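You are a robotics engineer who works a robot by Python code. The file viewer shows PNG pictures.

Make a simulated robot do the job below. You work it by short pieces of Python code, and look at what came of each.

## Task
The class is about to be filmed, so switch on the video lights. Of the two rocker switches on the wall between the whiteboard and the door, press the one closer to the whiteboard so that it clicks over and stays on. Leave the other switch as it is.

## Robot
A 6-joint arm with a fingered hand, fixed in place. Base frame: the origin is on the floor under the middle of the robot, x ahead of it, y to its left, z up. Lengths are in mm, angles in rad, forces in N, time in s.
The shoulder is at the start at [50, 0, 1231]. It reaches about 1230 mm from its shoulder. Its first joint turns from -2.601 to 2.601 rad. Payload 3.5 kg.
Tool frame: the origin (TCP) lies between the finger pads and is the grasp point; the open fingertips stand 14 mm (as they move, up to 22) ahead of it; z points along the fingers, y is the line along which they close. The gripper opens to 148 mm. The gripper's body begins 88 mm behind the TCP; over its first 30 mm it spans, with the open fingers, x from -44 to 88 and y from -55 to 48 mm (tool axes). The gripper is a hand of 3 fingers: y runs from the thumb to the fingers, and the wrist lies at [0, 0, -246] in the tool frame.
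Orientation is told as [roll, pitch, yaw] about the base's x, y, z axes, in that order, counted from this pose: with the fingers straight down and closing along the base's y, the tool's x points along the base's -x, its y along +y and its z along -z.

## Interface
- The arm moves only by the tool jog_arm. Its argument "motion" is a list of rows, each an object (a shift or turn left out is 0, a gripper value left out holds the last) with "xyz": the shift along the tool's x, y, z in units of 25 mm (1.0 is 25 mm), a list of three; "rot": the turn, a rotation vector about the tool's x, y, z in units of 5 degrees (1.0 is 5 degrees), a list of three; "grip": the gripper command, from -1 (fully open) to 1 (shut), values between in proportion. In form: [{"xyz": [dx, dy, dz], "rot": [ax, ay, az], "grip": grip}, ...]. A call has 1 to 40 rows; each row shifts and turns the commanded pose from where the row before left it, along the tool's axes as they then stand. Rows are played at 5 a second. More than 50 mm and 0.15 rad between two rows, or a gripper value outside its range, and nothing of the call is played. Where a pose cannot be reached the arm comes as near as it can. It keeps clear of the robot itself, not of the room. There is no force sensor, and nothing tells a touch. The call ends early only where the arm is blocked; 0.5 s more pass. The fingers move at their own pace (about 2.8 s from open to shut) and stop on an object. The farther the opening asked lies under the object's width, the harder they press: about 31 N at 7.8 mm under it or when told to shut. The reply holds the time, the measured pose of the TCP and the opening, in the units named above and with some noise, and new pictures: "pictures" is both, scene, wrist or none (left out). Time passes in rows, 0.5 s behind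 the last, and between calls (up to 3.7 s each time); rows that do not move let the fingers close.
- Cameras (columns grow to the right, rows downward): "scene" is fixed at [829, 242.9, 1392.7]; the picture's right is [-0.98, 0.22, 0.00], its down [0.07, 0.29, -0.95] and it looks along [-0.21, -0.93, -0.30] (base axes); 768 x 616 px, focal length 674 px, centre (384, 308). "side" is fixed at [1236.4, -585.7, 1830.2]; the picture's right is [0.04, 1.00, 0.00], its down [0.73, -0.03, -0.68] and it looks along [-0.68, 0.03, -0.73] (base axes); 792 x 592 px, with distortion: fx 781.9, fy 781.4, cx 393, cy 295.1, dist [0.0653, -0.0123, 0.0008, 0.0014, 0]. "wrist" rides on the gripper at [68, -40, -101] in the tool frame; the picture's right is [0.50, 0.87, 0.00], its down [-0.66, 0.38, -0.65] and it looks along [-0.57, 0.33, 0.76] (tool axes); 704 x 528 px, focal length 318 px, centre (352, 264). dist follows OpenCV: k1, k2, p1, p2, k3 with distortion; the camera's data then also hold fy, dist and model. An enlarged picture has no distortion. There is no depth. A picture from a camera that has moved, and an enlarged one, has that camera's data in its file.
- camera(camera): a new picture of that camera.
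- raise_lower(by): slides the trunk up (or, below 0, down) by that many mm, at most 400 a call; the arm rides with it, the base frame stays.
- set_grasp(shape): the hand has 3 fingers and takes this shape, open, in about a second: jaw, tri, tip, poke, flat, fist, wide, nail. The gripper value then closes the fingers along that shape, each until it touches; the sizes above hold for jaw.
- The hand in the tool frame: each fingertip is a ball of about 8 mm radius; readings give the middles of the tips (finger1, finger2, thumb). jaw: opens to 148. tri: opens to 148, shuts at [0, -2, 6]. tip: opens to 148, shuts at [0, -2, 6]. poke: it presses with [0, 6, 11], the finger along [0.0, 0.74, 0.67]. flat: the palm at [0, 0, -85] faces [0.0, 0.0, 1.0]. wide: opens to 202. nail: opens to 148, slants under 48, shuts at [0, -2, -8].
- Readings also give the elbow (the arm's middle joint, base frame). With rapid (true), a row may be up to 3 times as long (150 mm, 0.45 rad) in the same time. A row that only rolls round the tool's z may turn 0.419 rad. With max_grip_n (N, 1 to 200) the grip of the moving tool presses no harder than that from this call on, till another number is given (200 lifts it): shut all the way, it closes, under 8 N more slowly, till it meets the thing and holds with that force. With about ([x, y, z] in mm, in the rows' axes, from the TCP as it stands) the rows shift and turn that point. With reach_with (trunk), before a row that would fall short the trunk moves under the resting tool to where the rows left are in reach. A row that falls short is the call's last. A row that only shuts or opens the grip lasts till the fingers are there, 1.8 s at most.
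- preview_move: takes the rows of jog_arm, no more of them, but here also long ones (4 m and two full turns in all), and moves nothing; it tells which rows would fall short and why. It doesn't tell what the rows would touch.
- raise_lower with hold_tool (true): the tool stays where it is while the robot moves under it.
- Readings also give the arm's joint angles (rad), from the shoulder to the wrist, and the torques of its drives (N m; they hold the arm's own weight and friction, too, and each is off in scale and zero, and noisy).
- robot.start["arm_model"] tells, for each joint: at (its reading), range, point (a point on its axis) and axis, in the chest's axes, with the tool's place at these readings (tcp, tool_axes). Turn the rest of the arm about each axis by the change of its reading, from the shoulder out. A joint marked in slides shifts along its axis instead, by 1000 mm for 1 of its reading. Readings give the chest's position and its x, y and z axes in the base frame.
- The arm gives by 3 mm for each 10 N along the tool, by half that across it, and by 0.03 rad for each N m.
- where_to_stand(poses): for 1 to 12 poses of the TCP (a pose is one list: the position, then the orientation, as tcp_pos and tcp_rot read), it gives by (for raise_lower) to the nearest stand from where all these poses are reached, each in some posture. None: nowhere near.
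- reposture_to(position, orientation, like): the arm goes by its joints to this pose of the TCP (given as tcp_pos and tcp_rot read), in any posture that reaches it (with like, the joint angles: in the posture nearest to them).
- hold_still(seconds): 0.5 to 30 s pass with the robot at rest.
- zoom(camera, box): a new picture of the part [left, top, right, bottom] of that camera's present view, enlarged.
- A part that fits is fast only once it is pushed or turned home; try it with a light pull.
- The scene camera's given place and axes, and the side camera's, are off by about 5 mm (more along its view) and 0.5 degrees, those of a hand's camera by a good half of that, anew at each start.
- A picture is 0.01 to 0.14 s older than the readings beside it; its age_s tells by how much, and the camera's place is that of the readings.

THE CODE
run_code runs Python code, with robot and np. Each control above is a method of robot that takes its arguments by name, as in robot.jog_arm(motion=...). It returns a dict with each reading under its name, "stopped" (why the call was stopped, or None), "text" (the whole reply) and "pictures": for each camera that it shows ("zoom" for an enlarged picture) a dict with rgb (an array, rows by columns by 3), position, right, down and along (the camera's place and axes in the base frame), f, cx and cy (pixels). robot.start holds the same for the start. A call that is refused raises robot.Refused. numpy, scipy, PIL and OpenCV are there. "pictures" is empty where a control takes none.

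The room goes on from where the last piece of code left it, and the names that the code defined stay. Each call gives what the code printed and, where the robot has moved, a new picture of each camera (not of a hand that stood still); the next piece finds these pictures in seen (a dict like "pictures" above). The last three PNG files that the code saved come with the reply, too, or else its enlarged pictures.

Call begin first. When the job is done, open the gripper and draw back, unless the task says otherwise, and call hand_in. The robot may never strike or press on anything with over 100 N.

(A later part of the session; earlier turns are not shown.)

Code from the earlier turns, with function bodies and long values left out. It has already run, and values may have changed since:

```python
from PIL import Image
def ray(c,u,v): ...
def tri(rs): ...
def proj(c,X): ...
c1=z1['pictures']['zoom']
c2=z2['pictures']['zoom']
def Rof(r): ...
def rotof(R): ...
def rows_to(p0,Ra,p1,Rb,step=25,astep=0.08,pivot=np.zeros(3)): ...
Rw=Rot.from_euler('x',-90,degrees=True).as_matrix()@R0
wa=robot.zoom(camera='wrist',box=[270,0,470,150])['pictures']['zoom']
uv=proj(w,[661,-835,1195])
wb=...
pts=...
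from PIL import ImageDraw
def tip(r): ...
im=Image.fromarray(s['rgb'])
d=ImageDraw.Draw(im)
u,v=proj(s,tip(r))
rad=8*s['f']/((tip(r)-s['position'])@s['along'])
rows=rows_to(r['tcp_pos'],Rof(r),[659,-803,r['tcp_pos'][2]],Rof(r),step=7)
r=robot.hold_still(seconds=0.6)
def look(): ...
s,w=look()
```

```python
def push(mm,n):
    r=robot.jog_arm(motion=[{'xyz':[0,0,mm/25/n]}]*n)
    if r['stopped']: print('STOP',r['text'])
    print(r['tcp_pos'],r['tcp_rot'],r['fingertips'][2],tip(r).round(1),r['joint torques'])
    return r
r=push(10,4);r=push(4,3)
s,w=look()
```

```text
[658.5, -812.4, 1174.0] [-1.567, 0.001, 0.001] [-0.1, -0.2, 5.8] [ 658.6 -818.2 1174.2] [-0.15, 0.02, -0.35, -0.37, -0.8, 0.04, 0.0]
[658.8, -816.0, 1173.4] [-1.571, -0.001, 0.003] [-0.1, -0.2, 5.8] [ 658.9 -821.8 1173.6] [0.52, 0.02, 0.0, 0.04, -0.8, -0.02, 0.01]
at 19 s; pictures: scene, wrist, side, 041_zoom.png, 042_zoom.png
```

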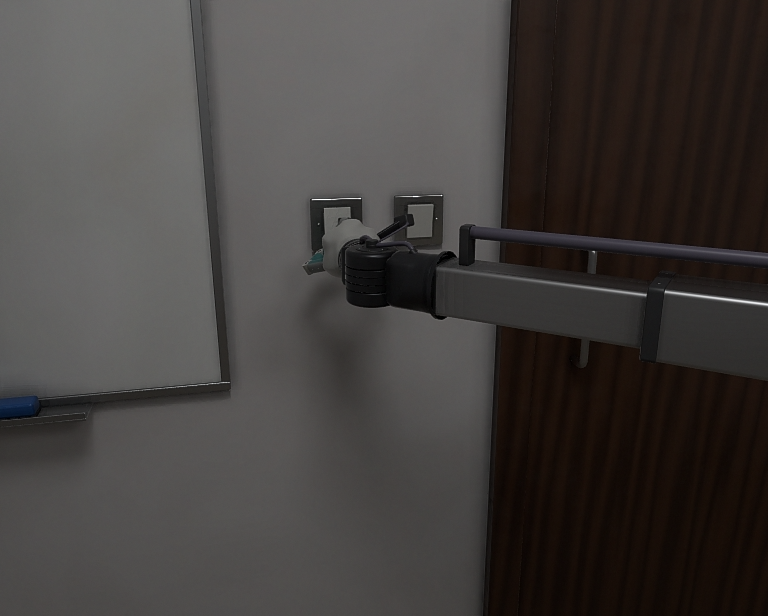

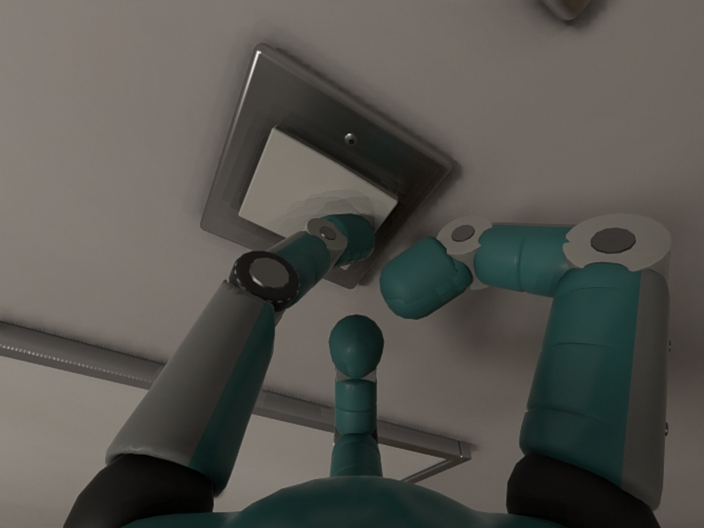

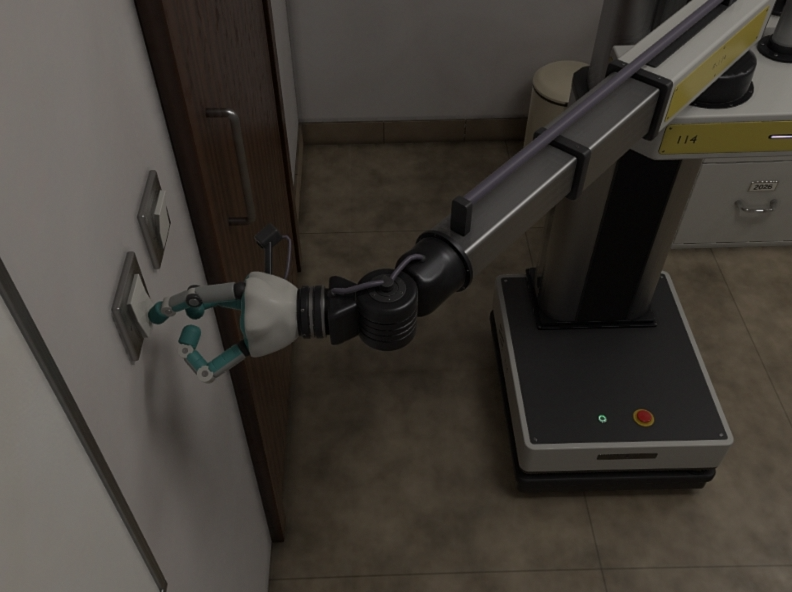

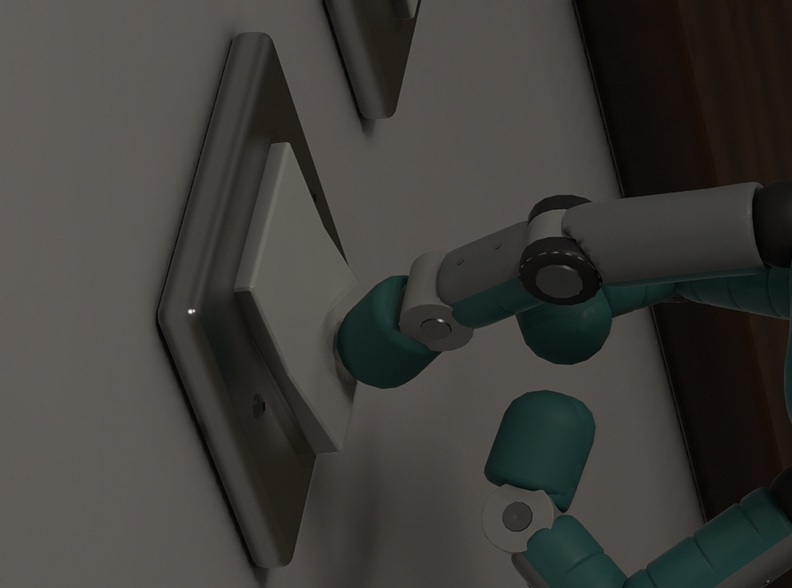

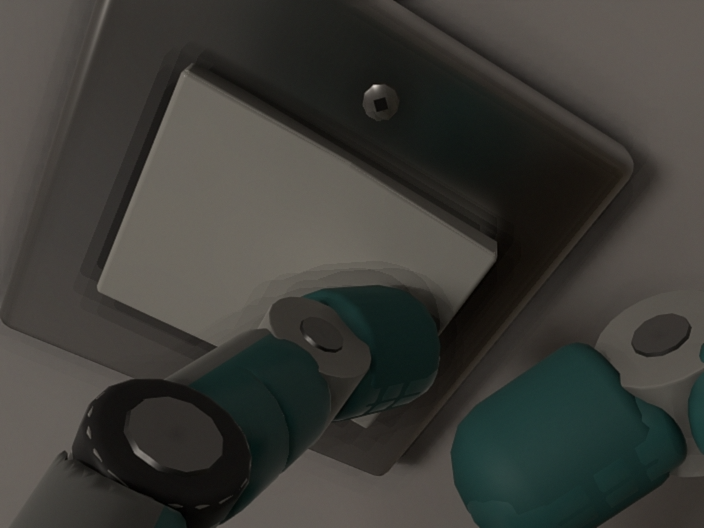

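```python
r=push(4,4)
s,w=look()
```

```text
[659.0, -818.8, 1174.8] [-1.572, -0.001, 0.001] [-0.1, -0.2, 5.8] [ 659.1 -824.6 1175. ] [-0.22, 0.01, -0.17, 0.15, -0.82, -0.08, 0.02]
at 21 s; pictures: scene, wrist, side, 045_zoom.png, 046_zoom.png
```

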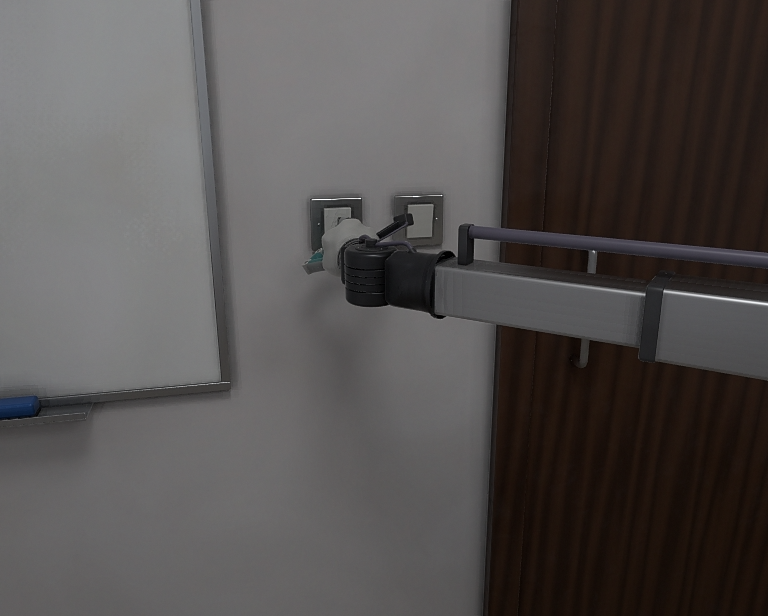

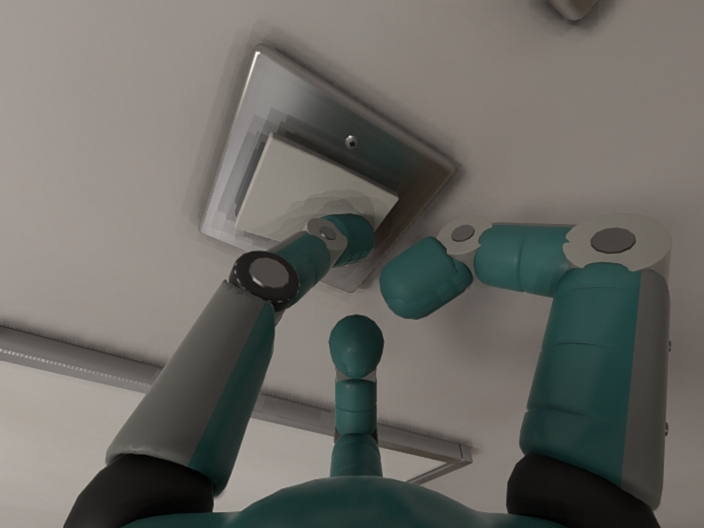

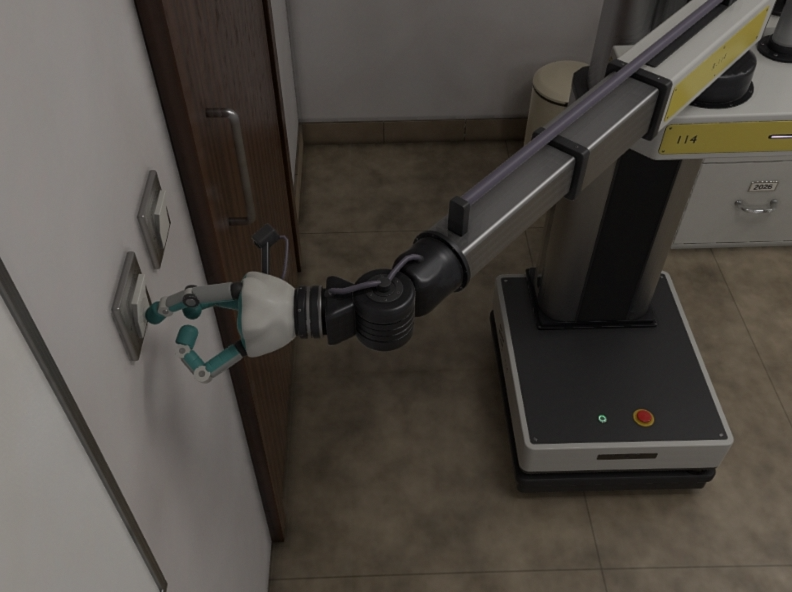

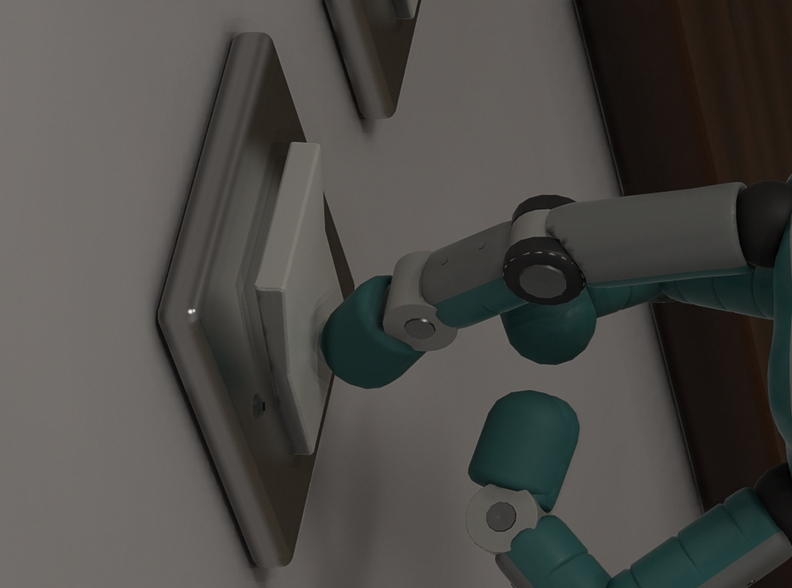

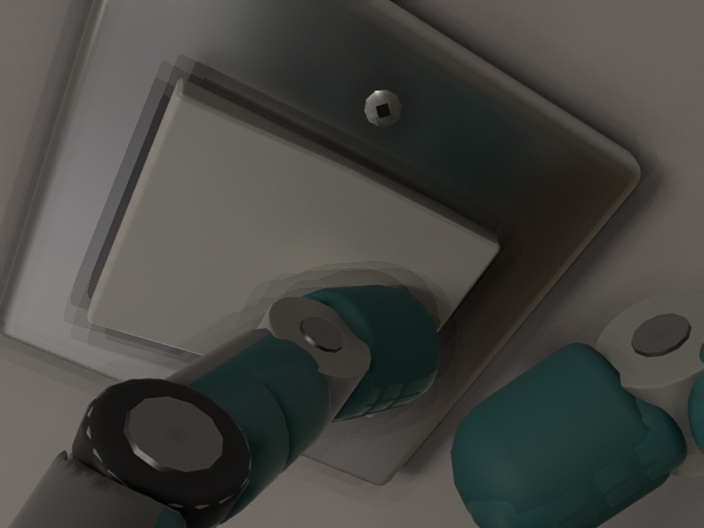

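```python
r=push(-30,5);r=push(-150,8)
rows=rows_to(r['tcp_pos'],Rof(r),[790,-560,r['tcp_pos'][2]],Rof(r),step=20)
pv=robot.preview_move(motion=rows)['text'];print(pv)
if 'every row' in pv: r=robot.jog_arm(motion=rows)
r=robot.set_grasp(shape='jaw')
r=robot.hold_still(seconds=4);print(r['text'])
a=robot.zoom(camera='scene',box=[295,170,455,290])
b=robot.zoom(camera='side',box=[70,160,230,380])
```

```text
[659.4, -789.1, 1174.2] [-1.571, -0.001, 0.001] [-0.1, -0.2, 5.8] [ 659.5 -794.9 1174.4] [-0.11, 0.01, 0.02, 0.11, -0.72, -0.02, -0.05]
[659.2, -638.4, 1174.0] [-1.571, -0.001, 0.001] [-0.1, -0.2, 5.8] [ 659.3 -644.2 1174.2] [0.36, 0.01, 0.16, 0.03, -0.89, 0.01, -0.01]
every row is in reach
fingertips at the last pose, as now bent (base frame): [[774.0, -529.0, 1165.0], [807.0, -529.0, 1165.0], [790.0, -567.0, 1175.0]]
t: 31.6
tcp_pos: [791.0, -559.8, 1173.0]
tcp_rot: [-1.569, -0.001, 0.001]
grip_width: 147.1
shape: jaw
fingertips: [[70.8, 40.9, 6.0], [-71.1, 41.7, 6.2], [-0.5, -81.4, 6.2]]
joint angles: [0.403, 0.0, 0.164, 0.201, -1.569, -1.166, -1.571]
joint torques: [-0.05, 0.02, -0.1, -0.28, -0.98, 0.01, -0.01]
elbow: [699.1, -276.7, 1171.6]
trunk travel left (down, up): [-690.0, 280.0]
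chest position: [-0.6, 1.1, 1174.3]
chest axes: [[1.0, 0.0, 0.0], [0.0, 1.0, 0.0], [0.0, 0.0, 1.0]]
at 32 s; pictures: scene, wrist, side, 054_zoom.png, 055_zoom.png
```

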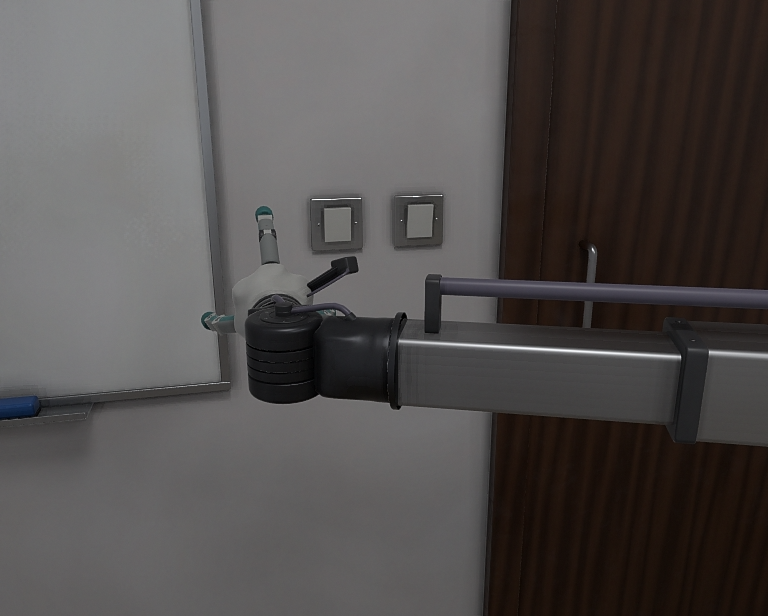

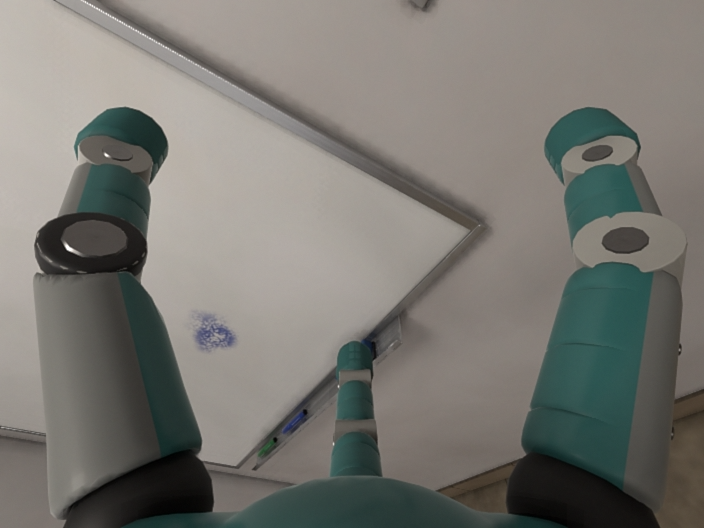

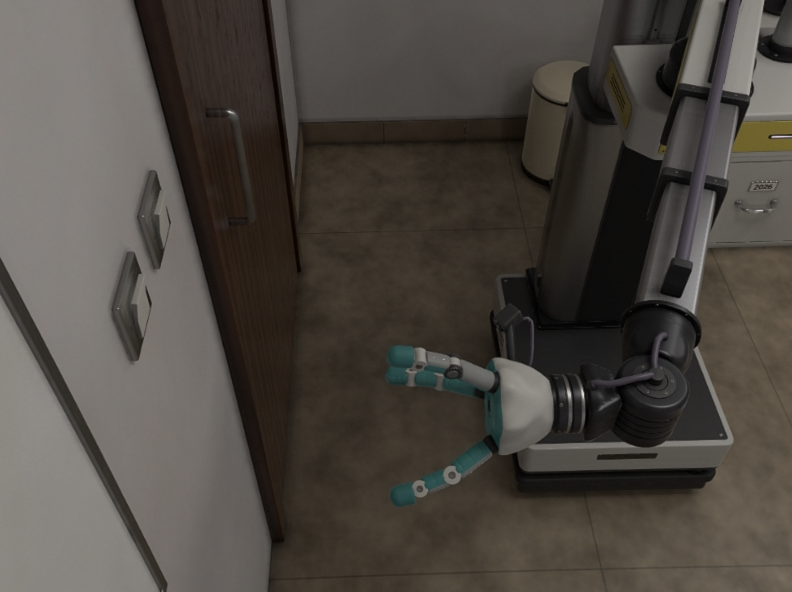

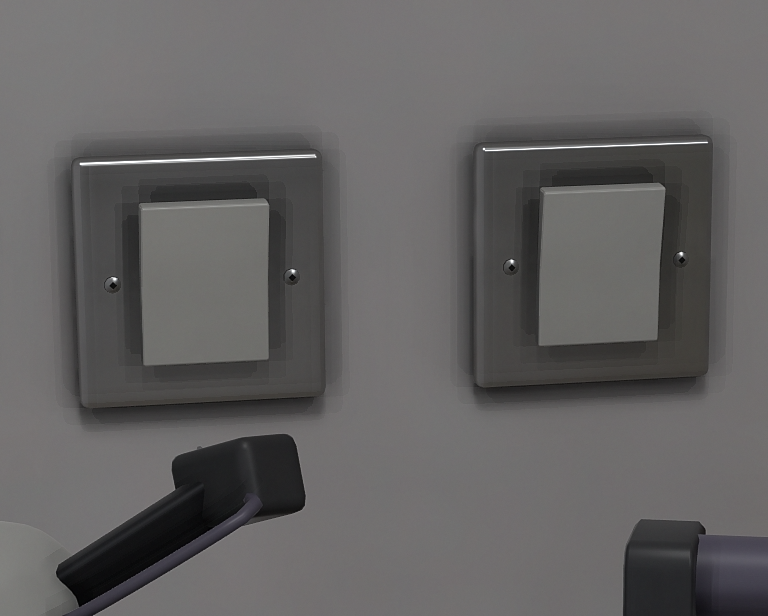

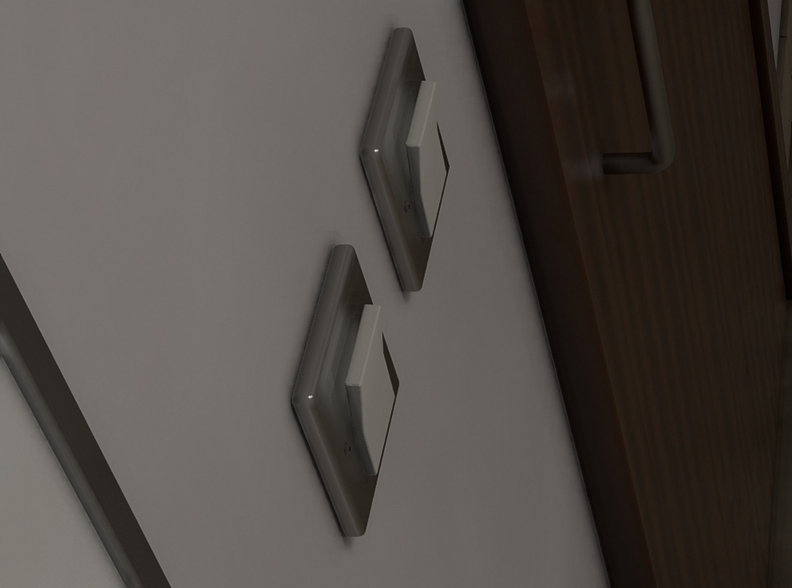

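Request:
hand_in()

```text
Handed in.
```

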